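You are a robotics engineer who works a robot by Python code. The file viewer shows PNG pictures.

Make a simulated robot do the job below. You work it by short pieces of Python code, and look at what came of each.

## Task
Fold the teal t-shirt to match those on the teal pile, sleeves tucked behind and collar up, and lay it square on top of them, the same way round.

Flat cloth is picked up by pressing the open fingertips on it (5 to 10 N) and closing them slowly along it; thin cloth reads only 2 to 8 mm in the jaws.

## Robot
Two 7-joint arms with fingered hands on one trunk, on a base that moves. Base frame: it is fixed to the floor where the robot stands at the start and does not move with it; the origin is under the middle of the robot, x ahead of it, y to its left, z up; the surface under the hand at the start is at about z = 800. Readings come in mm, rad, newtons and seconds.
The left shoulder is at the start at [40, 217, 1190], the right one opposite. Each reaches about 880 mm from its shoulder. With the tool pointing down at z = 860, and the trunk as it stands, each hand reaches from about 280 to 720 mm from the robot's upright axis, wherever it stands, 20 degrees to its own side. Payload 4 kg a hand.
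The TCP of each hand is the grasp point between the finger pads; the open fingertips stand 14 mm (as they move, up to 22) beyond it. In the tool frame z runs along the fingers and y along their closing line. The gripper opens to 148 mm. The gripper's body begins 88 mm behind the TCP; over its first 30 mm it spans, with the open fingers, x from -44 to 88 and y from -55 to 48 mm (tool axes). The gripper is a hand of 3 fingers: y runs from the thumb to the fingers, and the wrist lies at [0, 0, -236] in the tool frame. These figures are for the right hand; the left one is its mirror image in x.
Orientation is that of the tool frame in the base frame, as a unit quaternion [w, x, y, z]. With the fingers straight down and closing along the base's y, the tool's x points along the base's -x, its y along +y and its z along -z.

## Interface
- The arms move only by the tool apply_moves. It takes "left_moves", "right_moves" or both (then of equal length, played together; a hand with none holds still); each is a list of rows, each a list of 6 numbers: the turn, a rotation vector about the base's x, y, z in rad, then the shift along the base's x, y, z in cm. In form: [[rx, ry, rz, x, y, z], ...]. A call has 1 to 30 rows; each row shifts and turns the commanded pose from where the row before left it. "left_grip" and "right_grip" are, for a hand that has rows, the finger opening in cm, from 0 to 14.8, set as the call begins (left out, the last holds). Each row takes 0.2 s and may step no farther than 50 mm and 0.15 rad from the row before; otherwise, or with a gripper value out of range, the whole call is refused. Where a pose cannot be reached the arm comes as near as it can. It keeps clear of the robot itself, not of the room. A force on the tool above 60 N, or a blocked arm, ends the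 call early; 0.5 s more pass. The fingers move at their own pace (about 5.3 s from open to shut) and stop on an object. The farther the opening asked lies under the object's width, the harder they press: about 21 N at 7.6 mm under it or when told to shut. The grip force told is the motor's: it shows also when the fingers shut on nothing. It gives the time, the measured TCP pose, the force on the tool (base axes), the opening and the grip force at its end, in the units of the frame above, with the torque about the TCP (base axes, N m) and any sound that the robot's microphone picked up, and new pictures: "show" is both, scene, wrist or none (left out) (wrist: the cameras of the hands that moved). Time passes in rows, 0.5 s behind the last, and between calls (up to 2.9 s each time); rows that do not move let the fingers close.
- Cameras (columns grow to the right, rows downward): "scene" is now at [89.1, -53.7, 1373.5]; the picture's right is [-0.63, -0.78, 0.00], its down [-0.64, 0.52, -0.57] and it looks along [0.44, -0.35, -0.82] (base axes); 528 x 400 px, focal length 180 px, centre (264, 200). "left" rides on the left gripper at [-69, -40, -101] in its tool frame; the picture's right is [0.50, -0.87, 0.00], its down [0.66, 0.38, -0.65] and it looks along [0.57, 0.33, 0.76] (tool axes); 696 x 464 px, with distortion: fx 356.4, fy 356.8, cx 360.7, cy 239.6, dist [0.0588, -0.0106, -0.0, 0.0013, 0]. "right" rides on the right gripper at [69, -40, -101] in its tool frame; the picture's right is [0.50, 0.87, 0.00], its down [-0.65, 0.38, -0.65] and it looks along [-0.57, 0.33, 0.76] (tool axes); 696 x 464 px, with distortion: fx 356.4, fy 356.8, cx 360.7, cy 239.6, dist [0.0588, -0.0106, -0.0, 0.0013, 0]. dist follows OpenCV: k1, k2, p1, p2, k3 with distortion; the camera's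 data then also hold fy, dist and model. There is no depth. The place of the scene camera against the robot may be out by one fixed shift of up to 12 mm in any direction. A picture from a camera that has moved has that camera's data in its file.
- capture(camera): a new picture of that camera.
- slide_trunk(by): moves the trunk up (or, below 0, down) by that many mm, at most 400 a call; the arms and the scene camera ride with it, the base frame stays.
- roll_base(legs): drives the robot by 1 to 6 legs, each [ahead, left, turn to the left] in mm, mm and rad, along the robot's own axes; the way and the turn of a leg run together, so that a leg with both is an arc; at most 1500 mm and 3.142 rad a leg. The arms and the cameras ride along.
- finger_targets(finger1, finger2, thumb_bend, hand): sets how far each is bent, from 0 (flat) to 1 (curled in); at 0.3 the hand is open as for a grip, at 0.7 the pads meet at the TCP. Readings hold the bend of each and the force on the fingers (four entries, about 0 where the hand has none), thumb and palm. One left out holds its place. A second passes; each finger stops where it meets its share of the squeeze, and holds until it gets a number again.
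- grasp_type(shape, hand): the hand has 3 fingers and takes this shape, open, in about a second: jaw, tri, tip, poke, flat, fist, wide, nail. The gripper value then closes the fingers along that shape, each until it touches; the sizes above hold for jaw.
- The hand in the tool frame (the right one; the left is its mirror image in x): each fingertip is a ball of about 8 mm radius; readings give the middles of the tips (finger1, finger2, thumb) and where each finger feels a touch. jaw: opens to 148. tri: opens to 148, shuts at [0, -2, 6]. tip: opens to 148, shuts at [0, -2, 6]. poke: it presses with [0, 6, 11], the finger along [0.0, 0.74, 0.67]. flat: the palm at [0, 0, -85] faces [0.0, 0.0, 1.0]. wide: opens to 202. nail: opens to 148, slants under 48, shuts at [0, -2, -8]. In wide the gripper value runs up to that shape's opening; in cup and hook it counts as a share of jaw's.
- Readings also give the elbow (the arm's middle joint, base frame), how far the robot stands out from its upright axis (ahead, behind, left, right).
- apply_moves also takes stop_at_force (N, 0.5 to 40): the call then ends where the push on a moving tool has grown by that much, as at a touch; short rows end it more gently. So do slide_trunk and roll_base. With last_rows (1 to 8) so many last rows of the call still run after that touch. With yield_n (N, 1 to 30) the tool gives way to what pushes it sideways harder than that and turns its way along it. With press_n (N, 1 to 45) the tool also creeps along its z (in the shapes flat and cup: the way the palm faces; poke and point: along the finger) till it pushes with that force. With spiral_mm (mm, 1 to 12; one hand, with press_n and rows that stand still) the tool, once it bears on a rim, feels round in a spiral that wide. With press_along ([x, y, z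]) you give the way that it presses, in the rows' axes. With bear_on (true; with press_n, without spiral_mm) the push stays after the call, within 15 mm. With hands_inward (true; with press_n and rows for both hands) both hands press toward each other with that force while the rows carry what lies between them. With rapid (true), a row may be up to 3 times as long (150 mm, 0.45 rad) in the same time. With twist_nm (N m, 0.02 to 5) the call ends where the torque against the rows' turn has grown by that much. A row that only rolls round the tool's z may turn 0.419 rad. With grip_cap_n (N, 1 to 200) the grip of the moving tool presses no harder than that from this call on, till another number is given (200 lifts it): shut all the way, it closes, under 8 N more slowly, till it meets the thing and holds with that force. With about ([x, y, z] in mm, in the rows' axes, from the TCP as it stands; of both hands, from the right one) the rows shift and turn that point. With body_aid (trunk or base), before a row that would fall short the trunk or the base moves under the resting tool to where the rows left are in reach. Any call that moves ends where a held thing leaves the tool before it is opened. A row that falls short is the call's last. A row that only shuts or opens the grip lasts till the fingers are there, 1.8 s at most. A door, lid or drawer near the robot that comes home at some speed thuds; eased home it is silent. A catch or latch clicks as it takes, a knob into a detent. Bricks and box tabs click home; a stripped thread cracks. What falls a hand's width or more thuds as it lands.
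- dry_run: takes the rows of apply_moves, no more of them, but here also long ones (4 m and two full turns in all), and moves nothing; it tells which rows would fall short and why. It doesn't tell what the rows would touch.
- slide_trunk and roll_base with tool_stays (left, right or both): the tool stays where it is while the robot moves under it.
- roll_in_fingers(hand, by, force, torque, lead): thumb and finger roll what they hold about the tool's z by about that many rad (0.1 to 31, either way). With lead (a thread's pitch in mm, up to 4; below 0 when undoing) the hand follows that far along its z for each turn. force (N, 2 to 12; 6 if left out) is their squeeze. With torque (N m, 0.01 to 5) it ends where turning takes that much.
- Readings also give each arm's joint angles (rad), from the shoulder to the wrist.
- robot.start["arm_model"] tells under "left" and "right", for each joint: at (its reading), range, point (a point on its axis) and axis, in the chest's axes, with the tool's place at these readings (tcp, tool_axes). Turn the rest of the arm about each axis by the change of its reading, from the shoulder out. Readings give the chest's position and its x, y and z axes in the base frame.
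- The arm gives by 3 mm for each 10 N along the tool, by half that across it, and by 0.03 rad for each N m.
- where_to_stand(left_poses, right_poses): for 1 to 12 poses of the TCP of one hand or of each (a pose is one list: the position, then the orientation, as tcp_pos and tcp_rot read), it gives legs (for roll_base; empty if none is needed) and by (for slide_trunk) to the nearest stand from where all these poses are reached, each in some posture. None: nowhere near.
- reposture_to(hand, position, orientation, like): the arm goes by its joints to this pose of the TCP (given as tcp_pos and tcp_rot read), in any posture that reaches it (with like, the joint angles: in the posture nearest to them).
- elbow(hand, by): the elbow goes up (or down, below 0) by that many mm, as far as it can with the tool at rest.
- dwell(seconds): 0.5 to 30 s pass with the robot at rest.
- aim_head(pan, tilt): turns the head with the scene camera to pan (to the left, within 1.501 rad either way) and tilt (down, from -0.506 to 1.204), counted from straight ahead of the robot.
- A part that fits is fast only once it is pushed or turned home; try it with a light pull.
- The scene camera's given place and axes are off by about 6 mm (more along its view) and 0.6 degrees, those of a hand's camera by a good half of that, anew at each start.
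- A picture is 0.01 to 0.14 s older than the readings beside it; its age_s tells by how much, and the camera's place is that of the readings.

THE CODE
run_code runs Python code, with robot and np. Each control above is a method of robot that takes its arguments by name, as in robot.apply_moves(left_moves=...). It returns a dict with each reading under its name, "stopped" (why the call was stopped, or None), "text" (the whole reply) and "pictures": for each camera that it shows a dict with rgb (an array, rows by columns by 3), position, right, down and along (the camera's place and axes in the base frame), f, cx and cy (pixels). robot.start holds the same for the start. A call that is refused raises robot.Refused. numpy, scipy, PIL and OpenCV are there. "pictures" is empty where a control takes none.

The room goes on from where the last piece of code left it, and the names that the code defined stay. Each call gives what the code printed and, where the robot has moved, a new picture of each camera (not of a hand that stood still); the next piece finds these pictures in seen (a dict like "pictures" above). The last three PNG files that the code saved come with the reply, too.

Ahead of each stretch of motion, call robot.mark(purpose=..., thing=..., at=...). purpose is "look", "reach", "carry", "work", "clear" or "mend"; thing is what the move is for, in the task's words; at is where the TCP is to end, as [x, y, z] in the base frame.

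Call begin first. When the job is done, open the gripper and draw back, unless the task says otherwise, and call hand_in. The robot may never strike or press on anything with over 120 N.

Request:
begin()

```text
The code runs in /workdir/runs/start0.
time_s: 0.0
left_tcp_pos: [451.7, -27.3, 1033.8]
left_tcp_rot: [0.0, 0.0, 1.0, 0.0]
left_contact_force: [0.0, 0.0, 0.0]
left_wrist_torque: [0.0, 0.0, 0.0]
left_finger_gap: 147.8
left_gripper_force: 0.0
left_shape: jaw
left_bend: [0.3, 0.3, 0.3]
left_finger forces: [0.0, 0.0, 0.1, 0.0, 0.0, 0.1]
left_fingertips: [[-71.1, 41.7, 5.6], [69.9, 41.5, 6.0], [-0.3, -81.6, 5.5]]
left_joint angles: [1.712, 0.171, -1.492, 1.672, -2.105, 2.035, -0.74]
left_elbow: [401.0, 249.0, 1244.0]
right_tcp_pos: [342.5, -383.2, 1054.8]
right_tcp_rot: [0.0, 0.001, 1.0, 0.001]
right_contact_force: [0.0, 0.0, 0.0]
right_wrist_torque: [0.0, 0.0, 0.0]
right_finger_gap: 147.8
right_gripper_force: 0.1
right_shape: jaw
right_bend: [0.3, 0.3, 0.3]
right_finger forces: [0.1, 0.0, 0.0, 0.0, 0.0, 0.1]
right_fingertips: [[71.7, 40.4, 5.6], [-70.9, 41.2, 6.3], [-0.1, -81.7, 6.6]]
right_joint angles: [-0.22, 2.126, 0.199, 2.194, -1.562, 1.447, 1.822]
right_elbow: [112.0, -524.0, 1376.0]
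trunk travel left (down, up): [-360.0, 145.0]
robot x, y, heading: [3.1, -1.9, 0.002]
stands out: [550.0, 280.0, 300.0, 610.0]
chest position: [4.6, -2.1, 1188.7]
chest axes: [[1.0, 0.0, -0.0039], [0.0, 1.0, 0.0018], [0.0039, -0.0018, 1.0]]
head pan, tilt: [-0.675, 0.965]
at 0 s; pictures: scene, right, left
```

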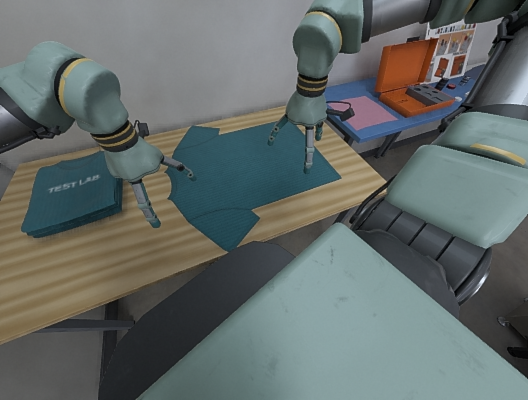

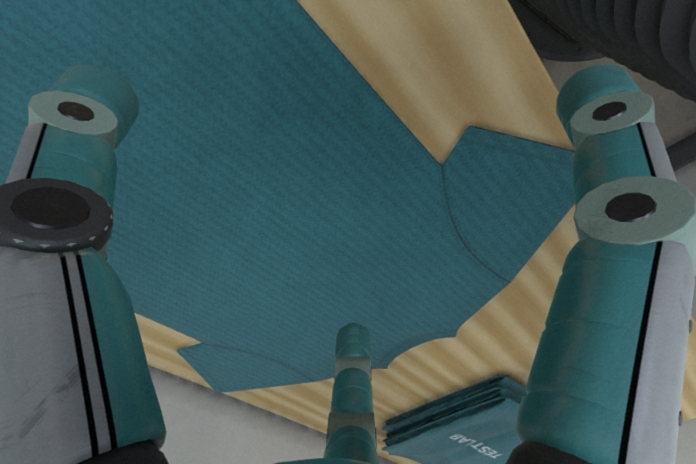

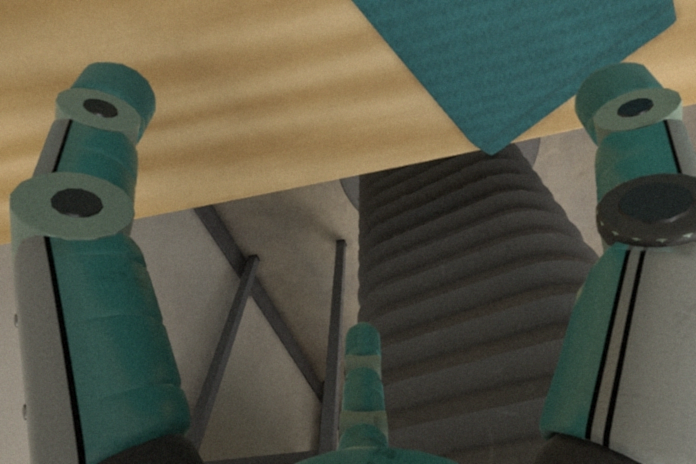

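```python
import numpy as np, cv2
from PIL import Image
print(robot.start.keys())
P=robot.start['pictures']
for k,v in P.items():
    print(k,{a:(b if a!='rgb' else b.shape) for a,b in v.items()})
im=Image.fromarray(P['scene']['rgb']); im.resize((528*3,1200),Image.LANCZOS).save('s.png')
print(robot.start['arm_model'])
print([m for m in dir(robot) if not m.startswith('_')])
```

```text
dict_keys(['stopped', 'text', 'time_s', 'left_tcp_pos', 'left_tcp_rot', 'left_contact_force', 'left_wrist_torque', 'left_finger_gap', 'left_gripper_force', 'left_shape', 'left_bend', 'left_finger forces', 'left_fingertips', 'left_joint angles', 'left_elbow', 'right_tcp_pos', 'right_tcp_rot', 'right_contact_force', 'right_wrist_torque', 'right_finger_gap', 'right_gripper_force', 'right_shape', 'right_bend', 'right_finger forces', 'right_fingertips', 'right_joint angles', 'right_elbow', 'trunk travel left (down, up)', 'robot x, y, heading', 'stands out', 'chest position', 'chest axes', 'head pan, tilt', 'pictures', 'arm_model'])
scene {'position': array([  89.1,  -53.7, 1373.5]), 'right': array([-0.6258, -0.78  ,  0.001 ]), 'down': array([-0.6438,  0.5158, -0.5652]), 'along': array([ 0.4403, -0.3543, -0.825 ]), 'f': 180.2, 'cx': 264.0, 'cy': 200.0, 'age_s': 0.035, 'rgb': (400, 528, 3)}
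right {'position': array([ 273.8, -423.4, 1155.3]), 'right': array([-0.4989,  0.8667,  0.0009]), 'down': array([0.6548, 0.3762, 0.6555]), 'along': array([ 0.5678,  0.3276, -0.7552]), 'f': 356.4, 'cx': 360.7, 'cy': 239.6, 'fy': 356.8, 'dist': array([ 0.0588, -0.0106, -0.    ,  0.0013,  0.    ]), 'model': 'radial', 'age_s': 0.022, 'rgb': (464, 696, 3)}
left {'position': array([ 520.6,  -67.7, 1134.6]), 'right': array([-0.501 , -0.8655, -0.0009]), 'down': array([-0.6559,  0.3791,  0.6527]), 'along': array([-0.5646,  0.3276, -0.7576]), 'f': 356.4, 'cx': 360.7, 'cy': 239.6, 'fy': 356.8, 'dist': array([ 0.0588, -0.0106, -0.    ,  0.0013,  0.    ]), 'model': 'radial', 'age_s': 0.023, 'rgb': (464, 696, 3)}
{'left': {'at': [1.71287, 0.17052, -1.49261, 1.67115, -2.10557, 2.03453, -0.7395], 'range': [[-1.15192, 2.96706], [-0.40143, 2.56563], [-2.56563, 2.56563], [0.03491, 2.51327], [-2.86234, 2.86234], [-2.86234, 2.86234], [-3.00197, 3.00197]], 'point': [[35.4, 148.6, 0.7], [35.4, 218.7, 0.6], [142.2, 237.3, 16.2], [396.2, 251.2, 55.9], [431.0, 165.0, 68.4], [441.8, -22.9, 85.1], [442.3, -23.0, 30.1]], 'axis': [[0.0, -1.0, 0.0018], [-0.1454, 0.0018, 0.9894], [-0.975, -0.1699, -0.143], [0.158, -0.0787, -0.9843], [-0.0575, 0.9944, -0.0887], [0.636, 0.5847, 0.5037], [-0.0082, 0.003, 1.0]], 'slides': [False, False, False, False, False, False, False], 'tcp': [443.7, -23.6, -150.5], 'tool_axes': [[-1.0, 0.0006, -0.0082], [0.0006, 1.0, -0.003], [0.0082, -0.003, -1.0]]}, 'right': {'at': [-0.21921, 2.12599, 0.19914, 2.19388, -1.56207, 1.44601, 1.8223], 'range': [[-1.15192, 2.96706], [-0.40143, 2.56563], [-2.56563, 2.56563], [0.03491, 2.51327], [-2.86234, 2.86234], [-2.86234, 2.86234], [-3.00197, 3.00197]], 'point': [[35.4, -144.3, 1.2], [35.4, -214.4, 1.3], [47.8, -307.4, 57.9], [106.4, -521.3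, 188.6], [192.5, -488.6, 170.4], [332.5, -379.1, 106.5], [332.9, -379.2, 51.5]], 'axis': [[0.0, -1.0, 0.0018], [-0.9769, 0.0004, 0.2137], [0.1126, -0.8488, 0.5165], [-0.0153, 0.5183, 0.8551], [0.7411, 0.58, -0.3383], [-0.2107, 0.8382, -0.503], [0.008, -0.0013, -1.0]], 'slides': [False, False, False, False, False, False, False], 'tcp': [334.3, -379.4, -129.2], 'tool_axes': [[-1.0, 0.001, -0.008], [0.001, 1.0, -0.0013], [0.008, -0.0013, -1.0]]}}
['Refused', 'start']
at 0 s; pictures: s.png
```

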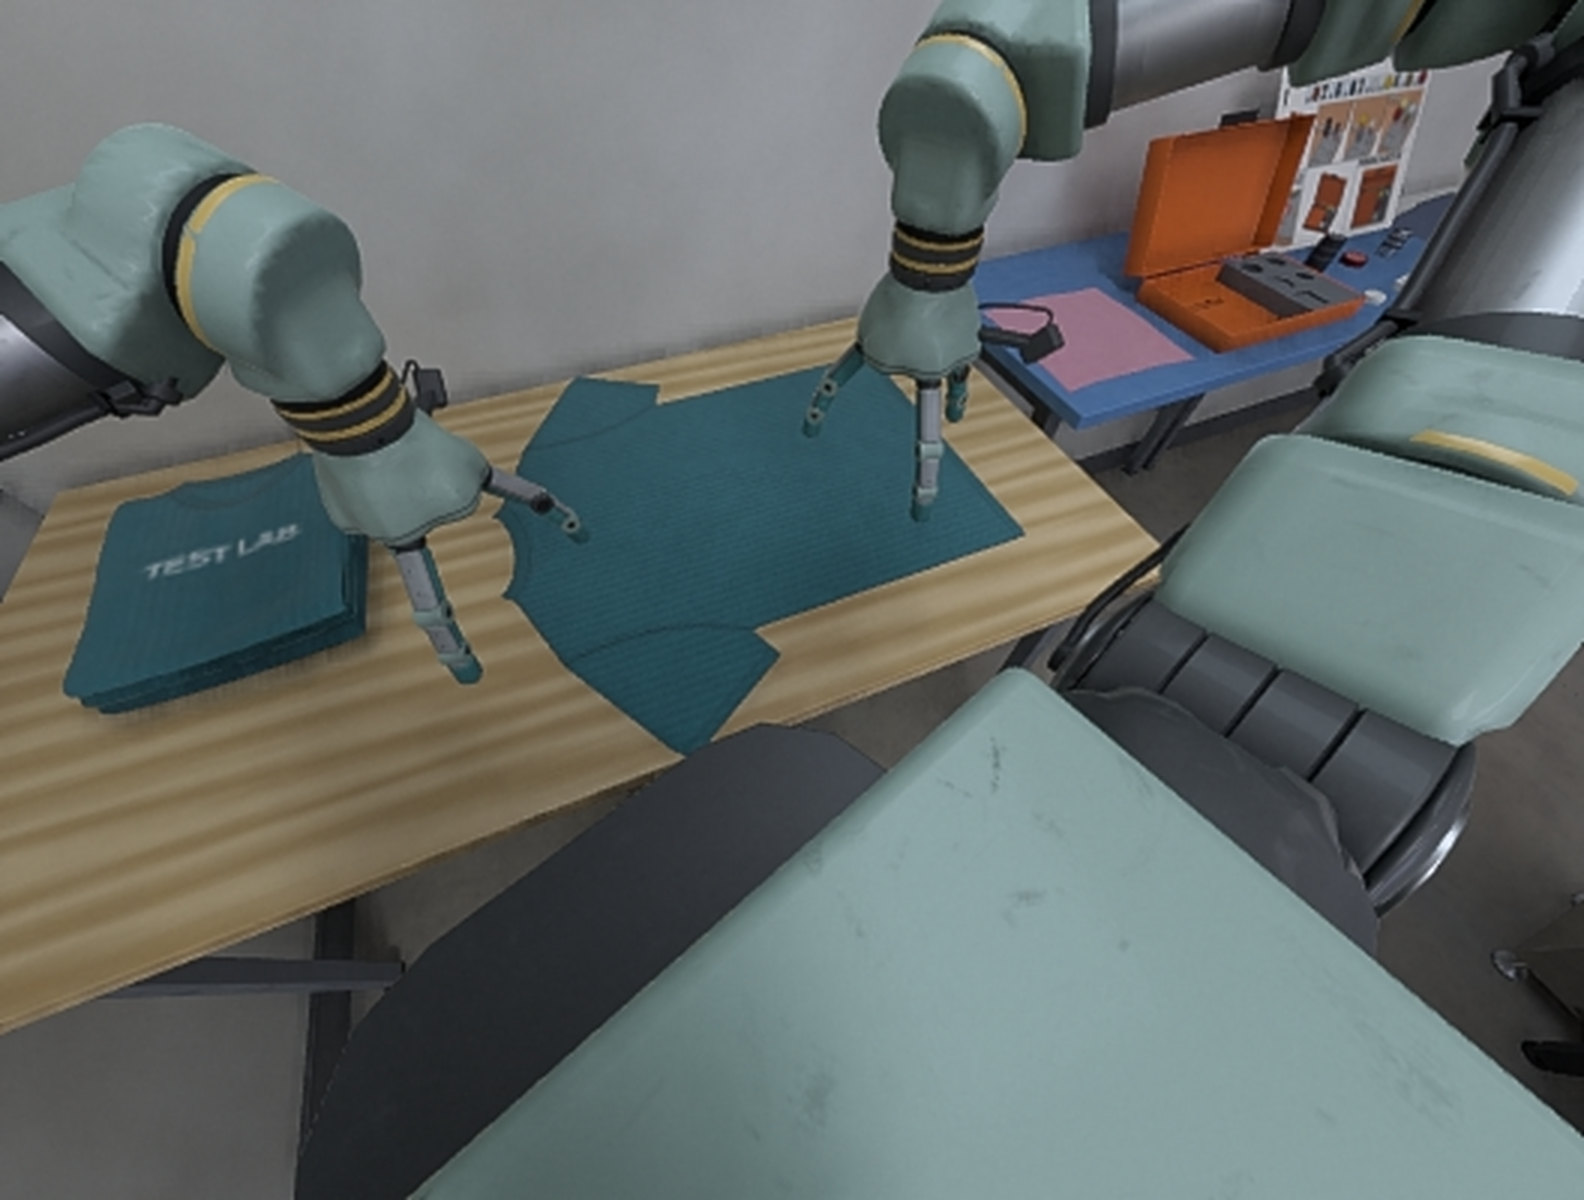

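```python
def proj(c,X):
    X=np.asarray(X,float); d=X-c['position']
    x=d@c['right']; y=d@c['down']; z=d@c['along']
    z=np.where(z<1,np.nan,z)
    x=x/z;y=y/z
    if 'dist' in c and c['dist'] is not None:
        k1,k2,p1,p2,k3=c['dist']; r2=x*x+y*y
        r2=np.where(r2>3,np.nan,r2)
        s=1+k1*r2+k2*r2*r2+k3*r2**3
        x,y=x*s+2*p1*x*y+p2*(r2+2*x*x), y*s+p1*(r2+2*y*y)+2*p2*x*y
    return np.stack([c['f']*x+c['cx'],c.get('fy',c['f'])*y+c['cy']],-1)
def ray(c,u,v):
    x=(u-c['cx'])/c['f'];y=(v-c['cy'])/c.get('fy',c['f'])
    if 'dist' in c:
        K=np.array([[c['f'],0,c['cx']],[0,c['fy'],c['cy']],[0,0,1]])
        x,y=cv2.undistortPoints(np.array([[[u,v]]],float),K,np.array(c['dist']))[0,0]
    d=c['along']+x*c['right']+y*c['down']; return d/np.linalg.norm(d)
def onz(c,u,v,z=800):
    d=ray(c,u,v); return c['position']+d*(z-c['position'][2])/d[2]
def tri(obs):
    A=np.zeros((3,3));b=np.zeros(3)
    for c,u,v in obs:
        d=ray(c,u,v);M=np.eye(3)-np.outer(d,d);A+=M;b+=M@c['position']
    X=np.linalg.solve(A,b);return X,[np.round(proj(c,X)-[u,v],1) for c,u,v in obs]
def top(c,z=800,xr=(100,1000),yr=(-900,600),s=1.0,grid=100,name=None,gain=1.0):
    xs=np.arange(xr[1],xr[0],-1/s);ys=np.arange(yr[1],yr[0],-1/s)
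    Y,X=np.meshgrid(ys,xs);uv=proj(c,np.stack([X,Y,np.full_like(X,z)],-1)).astype(np.float32)
    uv=np.nan_to_num(uv,nan=-100)
    o=cv2.remap(c['rgb'],uv[...,0],uv[...,1],cv2.INTER_CUBIC)
    o=np.clip(o*gain,0,255).astype(np.uint8).copy()
    if grid:
        g=o.copy()
        for x in range(int(np.ceil(xr[0]/grid))*grid,xr[1],grid):
            r=int((xr[1]-x)*s);cv2.line(g,(0,r),(o.shape[1],r),(255,255,255),1);cv2.putText(o,str(x),(2,r-2),0,0.4,(255,255,0),1)
        for y in range(int(np.ceil(yr[0]/grid))*grid,yr[1],grid):
            r=int((yr[1]-y)*s);cv2.line(g,(r,0),(r,o.shape[0]),(255,255,255),1);cv2.putText(o,str(y),(r+2,12),0,0.4,(255,255,0),1)
        m=(g==255).all(-1); o[m]=(0.7*o[m]+0.3*255).astype(np.uint8)
    if name: Image.fromarray(o).save(name)
    return o
top(P['scene'],name='ts.png');top(P['right'],name='tr.png');top(P['left'],name='tl.png');
```

```text
at 0 s; pictures: ts.png, tr.png, tl.png
```

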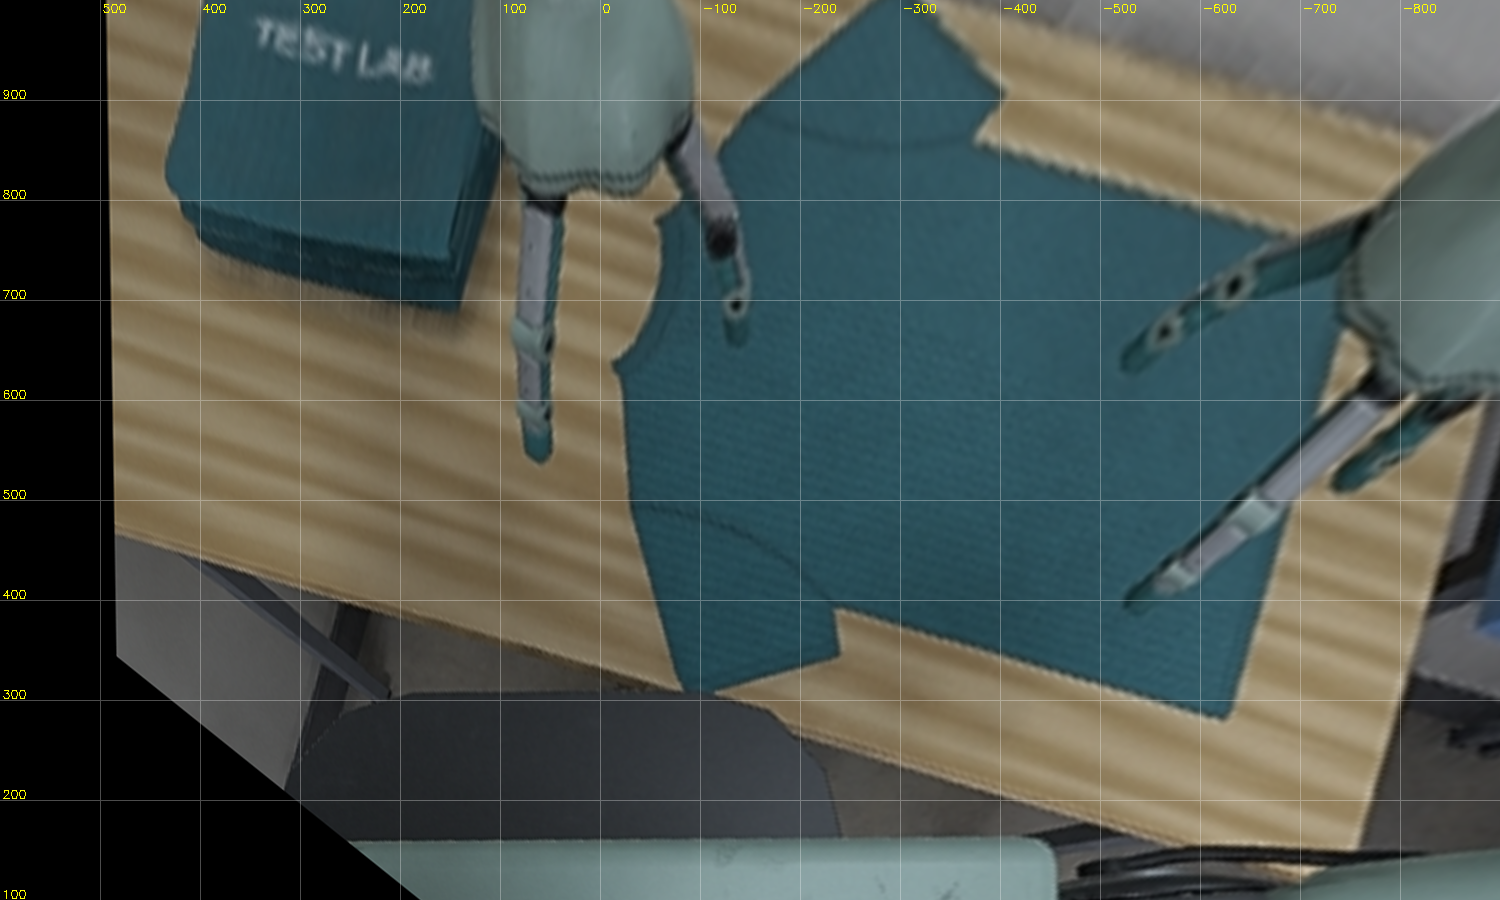

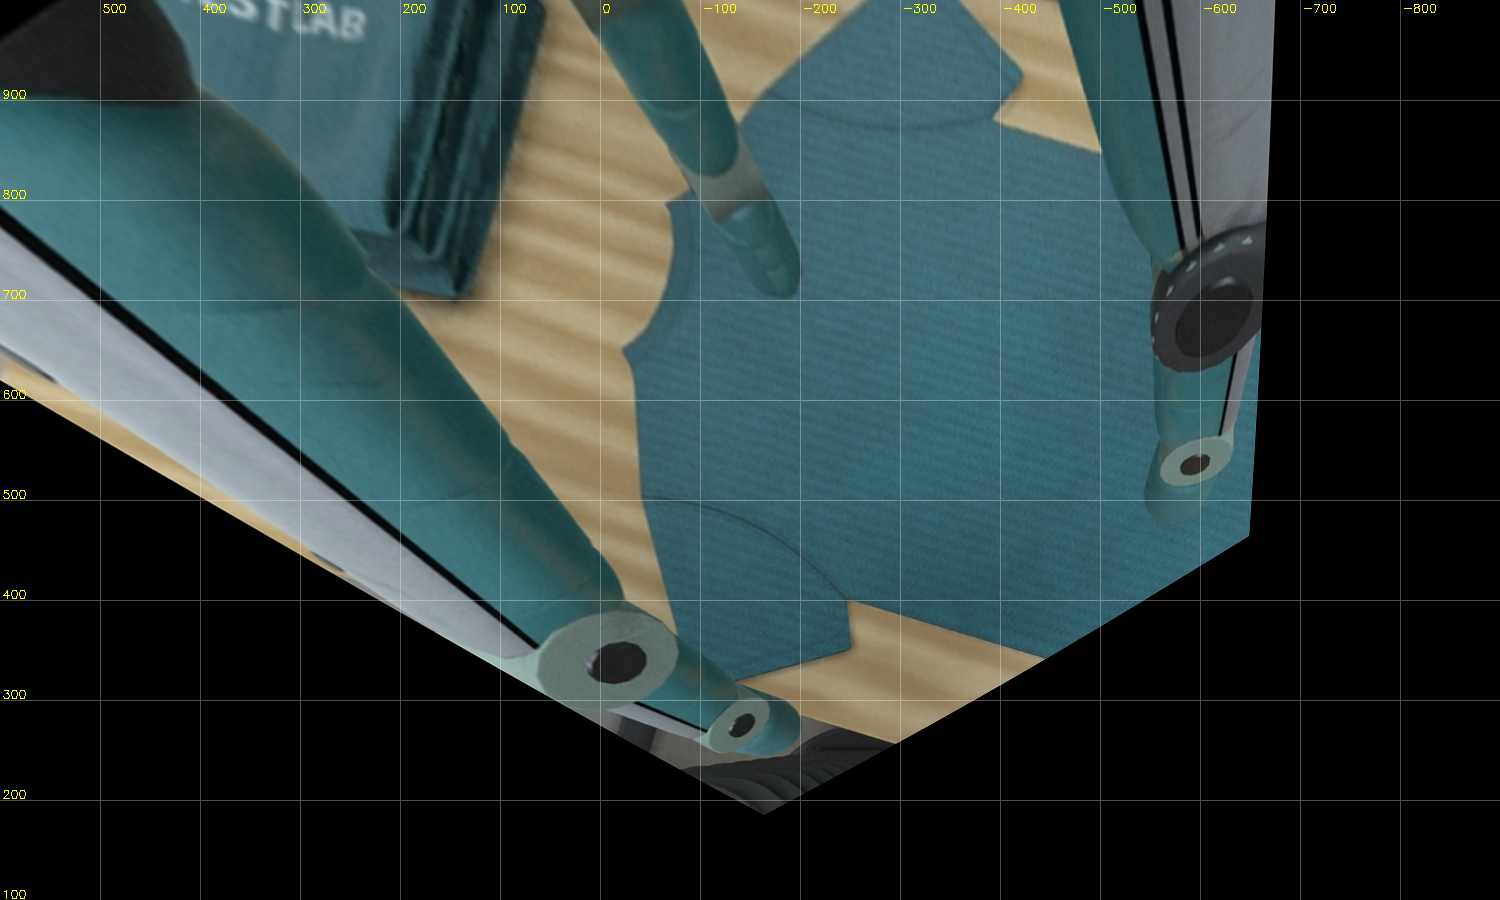

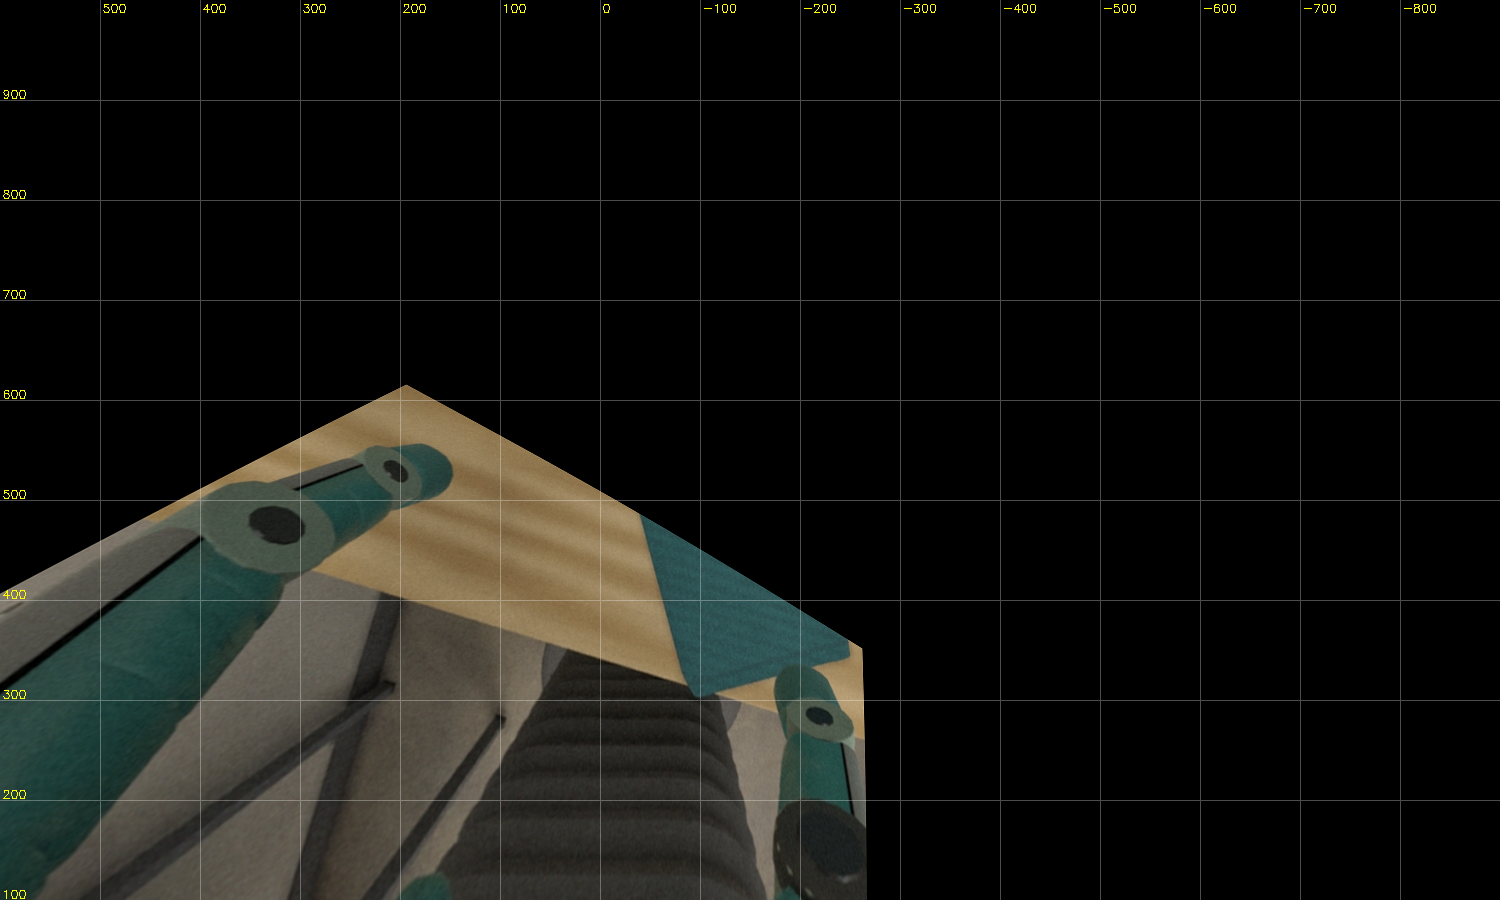

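```python
robot.mark(purpose="look",thing="teal pile",at=[451.7,-27.3,1033.8])
r=robot.aim_head(pan=0.35,tilt=0.75)
S1=r['pictures']['scene']
print(r['text'])
def big(c,name,box=None,k=3,gain=1.0):
    a=np.clip(c['rgb']*gain,0,255).astype(np.uint8)
    im=Image.fromarray(a)
    if box: im=im.crop(box)
    im.resize((int(im.width*k),int(im.height*k)),Image.LANCZOS).save(name)
big(S1,'s.png')
big(P['right'],'r.png',(360,350,560,464),6,1.5)
big(P['left'],'l.png',(100,100,640,464),2.5,2.0)
```

```text
time_s: 1.7
left_tcp_pos: [451.5, -27.2, 1033.6]
left_tcp_rot: [0.0, 0.0, 1.0, 0.001]
left_contact_force: [-0.1, 0.0, -0.1]
left_wrist_torque: [0.0, -0.01, 0.01]
left_finger_gap: 147.8
left_gripper_force: 0.0
left_shape: jaw
left_bend: [0.3, 0.3, 0.3]
left_finger forces: [0.1, 0.0, 0.1, 0.0, 0.1, 0.1]
left_fingertips: [[-71.1, 41.7, 5.6], [69.9, 41.5, 6.0], [-0.3, -81.6, 5.5]]
left_joint angles: [1.712, 0.169, -1.494, 1.672, -2.105, 2.035, -0.74]
left_elbow: [401.0, 249.0, 1243.0]
right_tcp_pos: [342.7, -383.5, 1054.4]
right_tcp_rot: [0.0, 0.001, 1.0, 0.002]
right_contact_force: [0.3, -0.1, -0.1]
right_wrist_torque: [0.01, 0.05, 0.01]
right_finger_gap: 147.8
right_gripper_force: 0.1
right_shape: jaw
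right_bend: [0.3, 0.3, 0.3]
right_finger forces: [0.0, 0.0, 0.1, 0.0, 0.0, 0.0]
right_fingertips: [[71.7, 40.4, 5.6], [-70.9, 41.2, 6.3], [-0.1, -81.7, 6.6]]
right_joint angles: [-0.22, 2.126, 0.199, 2.192, -1.562, 1.447, 1.82]
right_elbow: [112.0, -524.0, 1376.0]
trunk travel left (down, up): [-360.0, 145.0]
robot x, y, heading: [3.1, -1.9, 0.002]
stands out: [550.0, 280.0, 300.0, 610.0]
chest position: [4.6, -2.1, 1188.7]
chest axes: [[1.0, 0.0, -0.0039], [0.0, 1.0, 0.0018], [0.0039, -0.0018, 1.0]]
head pan, tilt: [0.351, 0.75]
at 2 s; pictures: scene, s.png, r.png, l.png
```

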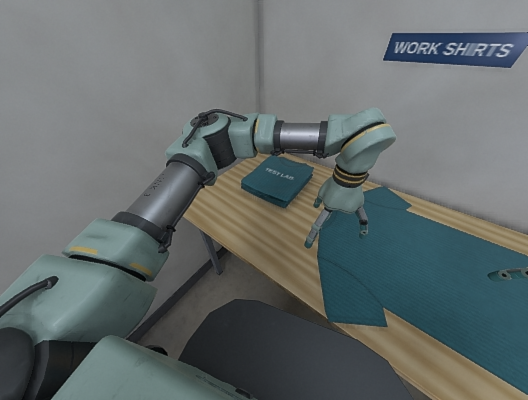

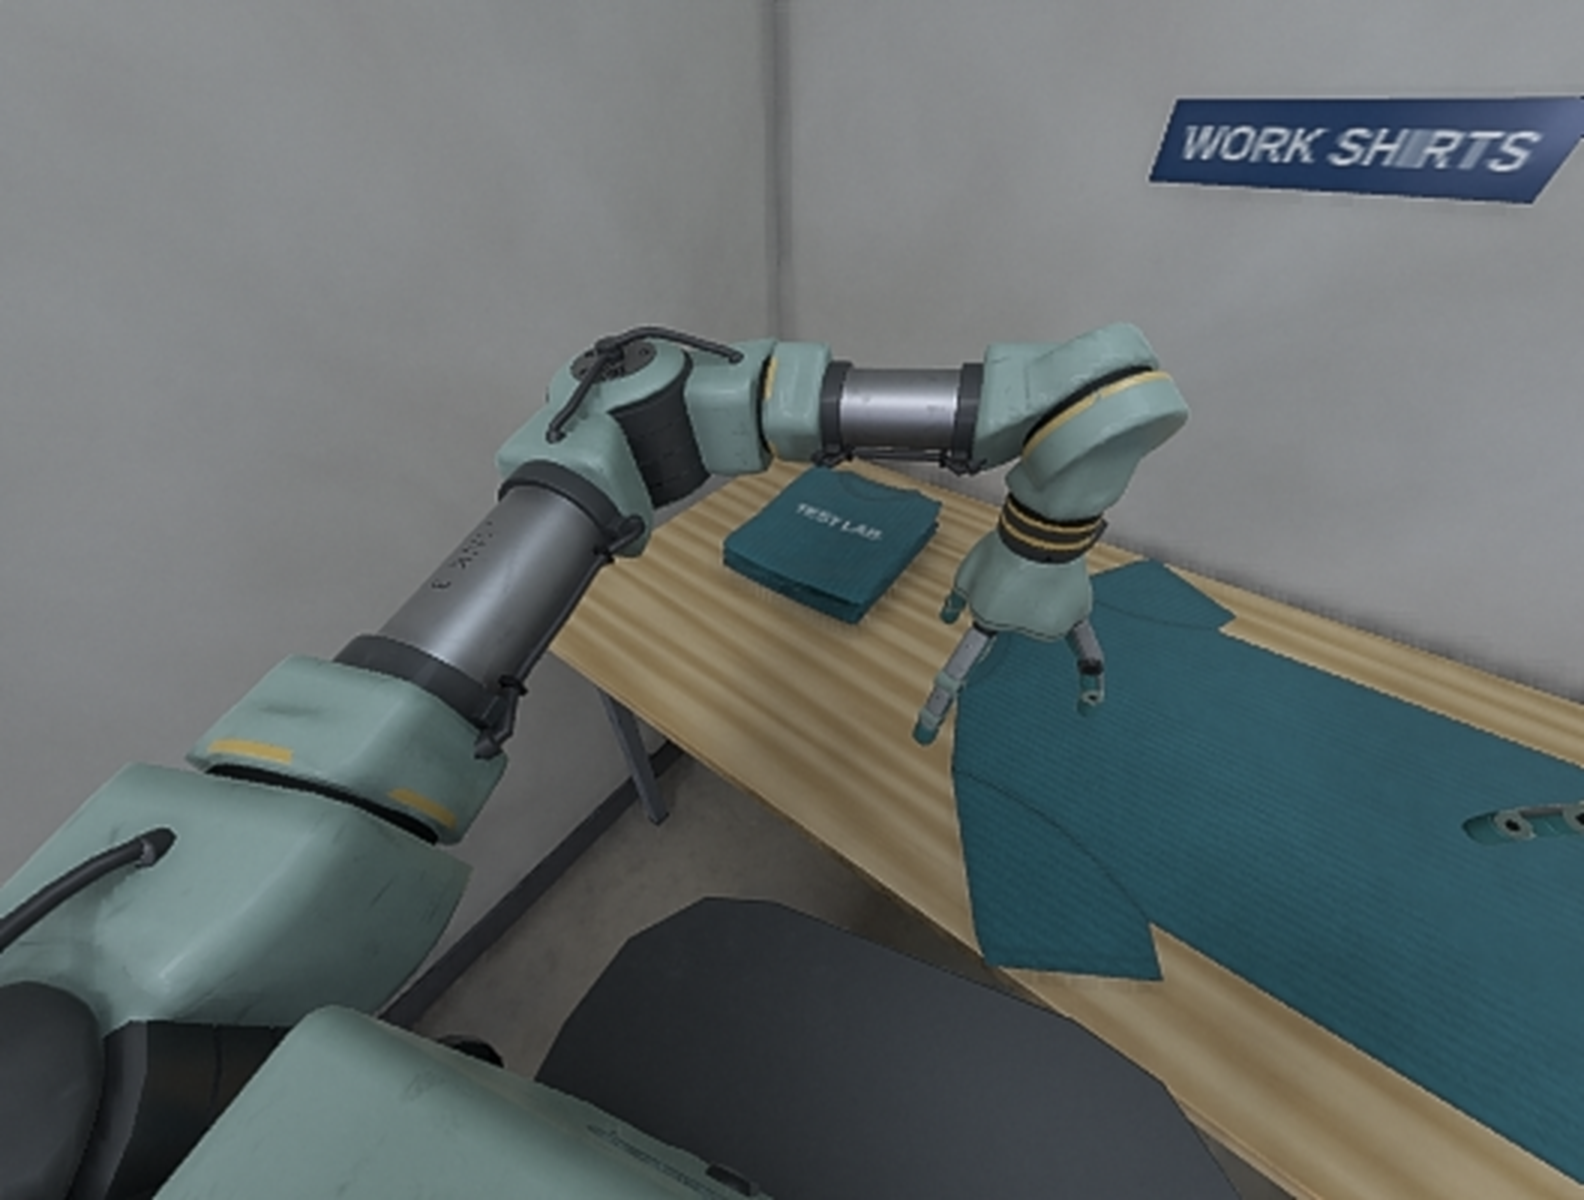

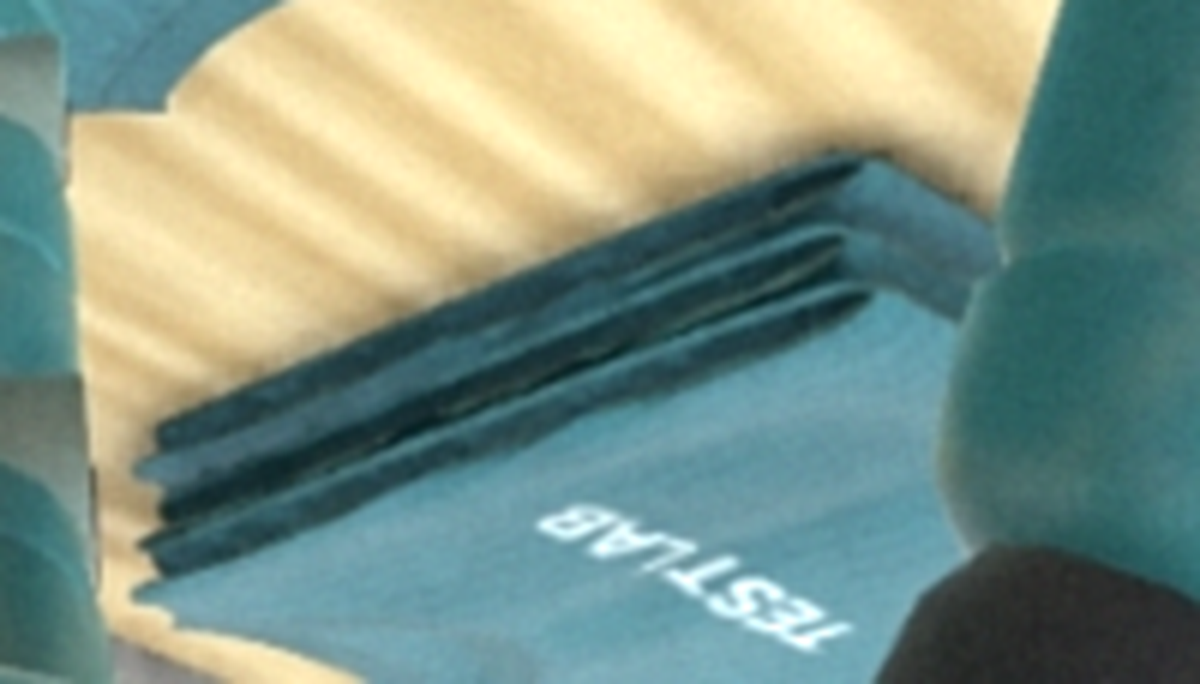

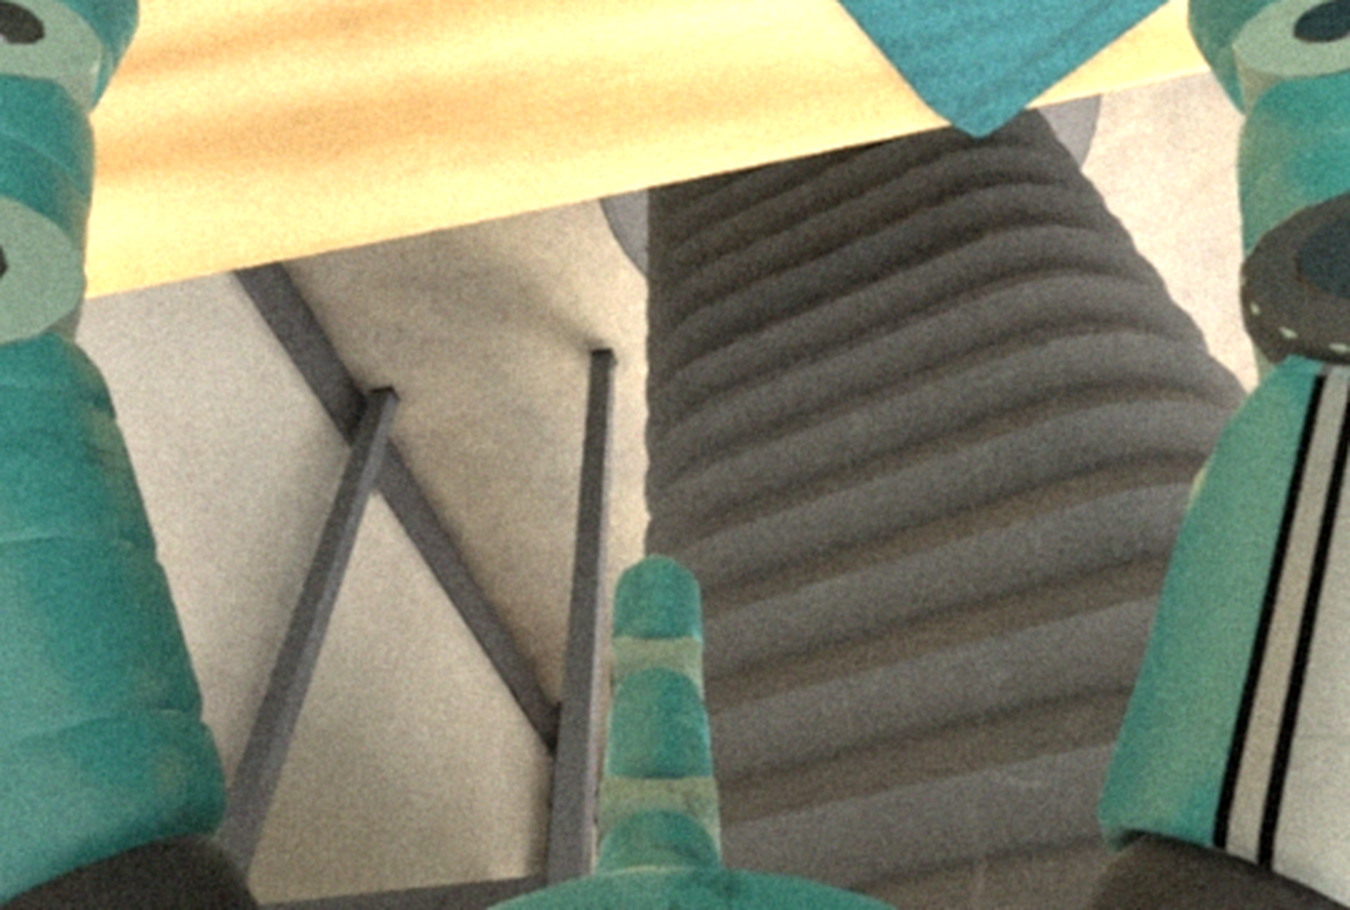

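```python
S0=P['scene'];R0=P['right'];L0=P['left']
def show(n,X): print(n,np.round(X,1))
# table edge from the left camera
e1=onz(L0,137,218);e2=onz(L0,580,129);print(e1,e2,np.degrees(np.arctan2(*(e1-e2)[:2])))
# height by triangulation
for n,o in dict(armpitN=[(S0,755/3-.33,629/3-.33),(R0,443,164),(S1,1151/3-.33,921/3-.33)],
 slvN=[(S0,779/3-.33,653/3-.33),(R0,469,125.5),(S1,1162/3-.33,980/3-.33),(L0,677,22)],
 armpitF=[(S0,658/3-.33,405/3-.33),(S1,1219/3-.33,630/3-.33),(R0,200,344)],
 slvF=[(S0,659/3-.33,386/3-.33),(S1,1237/3-.33,616/3-.33),(R0,177,349)],
 collarN=[(S0,503/3-.33,596/3-.33),(R0,456,337)],
 pileNR=[(S0,348/3-.33,611/3-.33),(S1,857/3-.33,600/3-.33),(R0,360+878/6,350+286/6)],
 pileT=[(S0,145/3-.33,567/3-.33),(S1,799/3-.33,505/3-.33),(R0,360+848/6,350+628/6)],
 ).items():
    X,e=tri(o);print(n,np.round(X,1),e)
TH=np.radians(-16.5)
U=np.array([np.cos(TH),np.sin(TH),0]);V=np.array([-np.sin(TH),np.cos(TH),0]);Z=np.array([0,0,1.])
def W(u,v,z): return u*U+v*V+z*Z
def T(X): X=np.asarray(X,float);return np.array([X@U,X@V,X[2]])
def topT(c,z=800,ur=(250,1150),vr=(-650,800),s=1.0,grid=100,name=None,gain=1.2):
    us=np.arange(ur[1],ur[0],-1/s);vs=np.arange(vr[1],vr[0],-1/s)
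    Vv,Uu=np.meshgrid(vs,us);X=Uu[...,None]*U+Vv[...,None]*V+z*Z
    uv=np.nan_to_num(proj(c,X),nan=-100).astype(np.float32)
    o=cv2.remap(c['rgb'],uv[...,0],uv[...,1],cv2.INTER_CUBIC)
    o=np.clip(o*float(gain),0,255).astype(np.uint8).copy()
    if grid:
        m=np.zeros(o.shape[:2],bool)
        for x in range(int(np.ceil(ur[0]/grid))*grid,int(ur[1]),grid):
            r=min(int((ur[1]-x)*s),o.shape[0]-1);m[r]=1;cv2.putText(o,str(x),(2,r-2),0,0.45,(255,255,0),1)
        for y in range(int(np.ceil(vr[0]/grid))*grid,int(vr[1]),grid):
            r=min(int((vr[1]-y)*s),o.shape[1]-1);m[:,r]=1;cv2.putText(o,str(y),(r+2,12),0,0.45,(255,255,0),1)
        o[m]=(0.7*o[m]+0.3*255).astype(np.uint8)
    if name: Image.fromarray(o).save(name)
    return o
topT(S0,name='a.png');topT(S1,name='b.png',vr=(-550,900));topT(R0,name='c.png');
```

```text
[429.39533497 284.81980344 800.        ] [ 287.12349992 -174.72254585  800.        ] 17.202243126286195
armpitN [ 400.4 -241.3  790.2] [array([-0.3, -0.8]), array([ 0.8, -1.9]), array([-0.5,  0.1])]
slvN [ 347.7 -245.4  799.3] [array([ 1.1, -1.1]), array([ 6.2, -1.4]), array([1. , 0.1]), array([-8.5, -3.3])]
armpitF [ 886.8 -387.9  787.6] [array([-0.2, -1.8]), array([ 0.3, -0.5]), array([ 4.7, -5.9])]
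slvF [ 932.5 -419.5  785.6] [array([ 0.2, -1.3]), array([-0.2, -0.4]), array([ 3.5, -3.8])]
collarN [652.2 -11.7 790.9] [array([-0.7, -1.3]), array([ 1.2, -3.1])]
pileNR [710.7 143.7 831.9] [array([-2.2, -1.2]), array([0.7, 0.2]), array([ 1. , -3.8])]
pileT [907.3 310.7 846.4] [array([0.4, 0.3]), array([ 0. , -0.3]), array([ 0.1, -0.2])]
at 2 s; pictures: a.png, b.png, c.png
```

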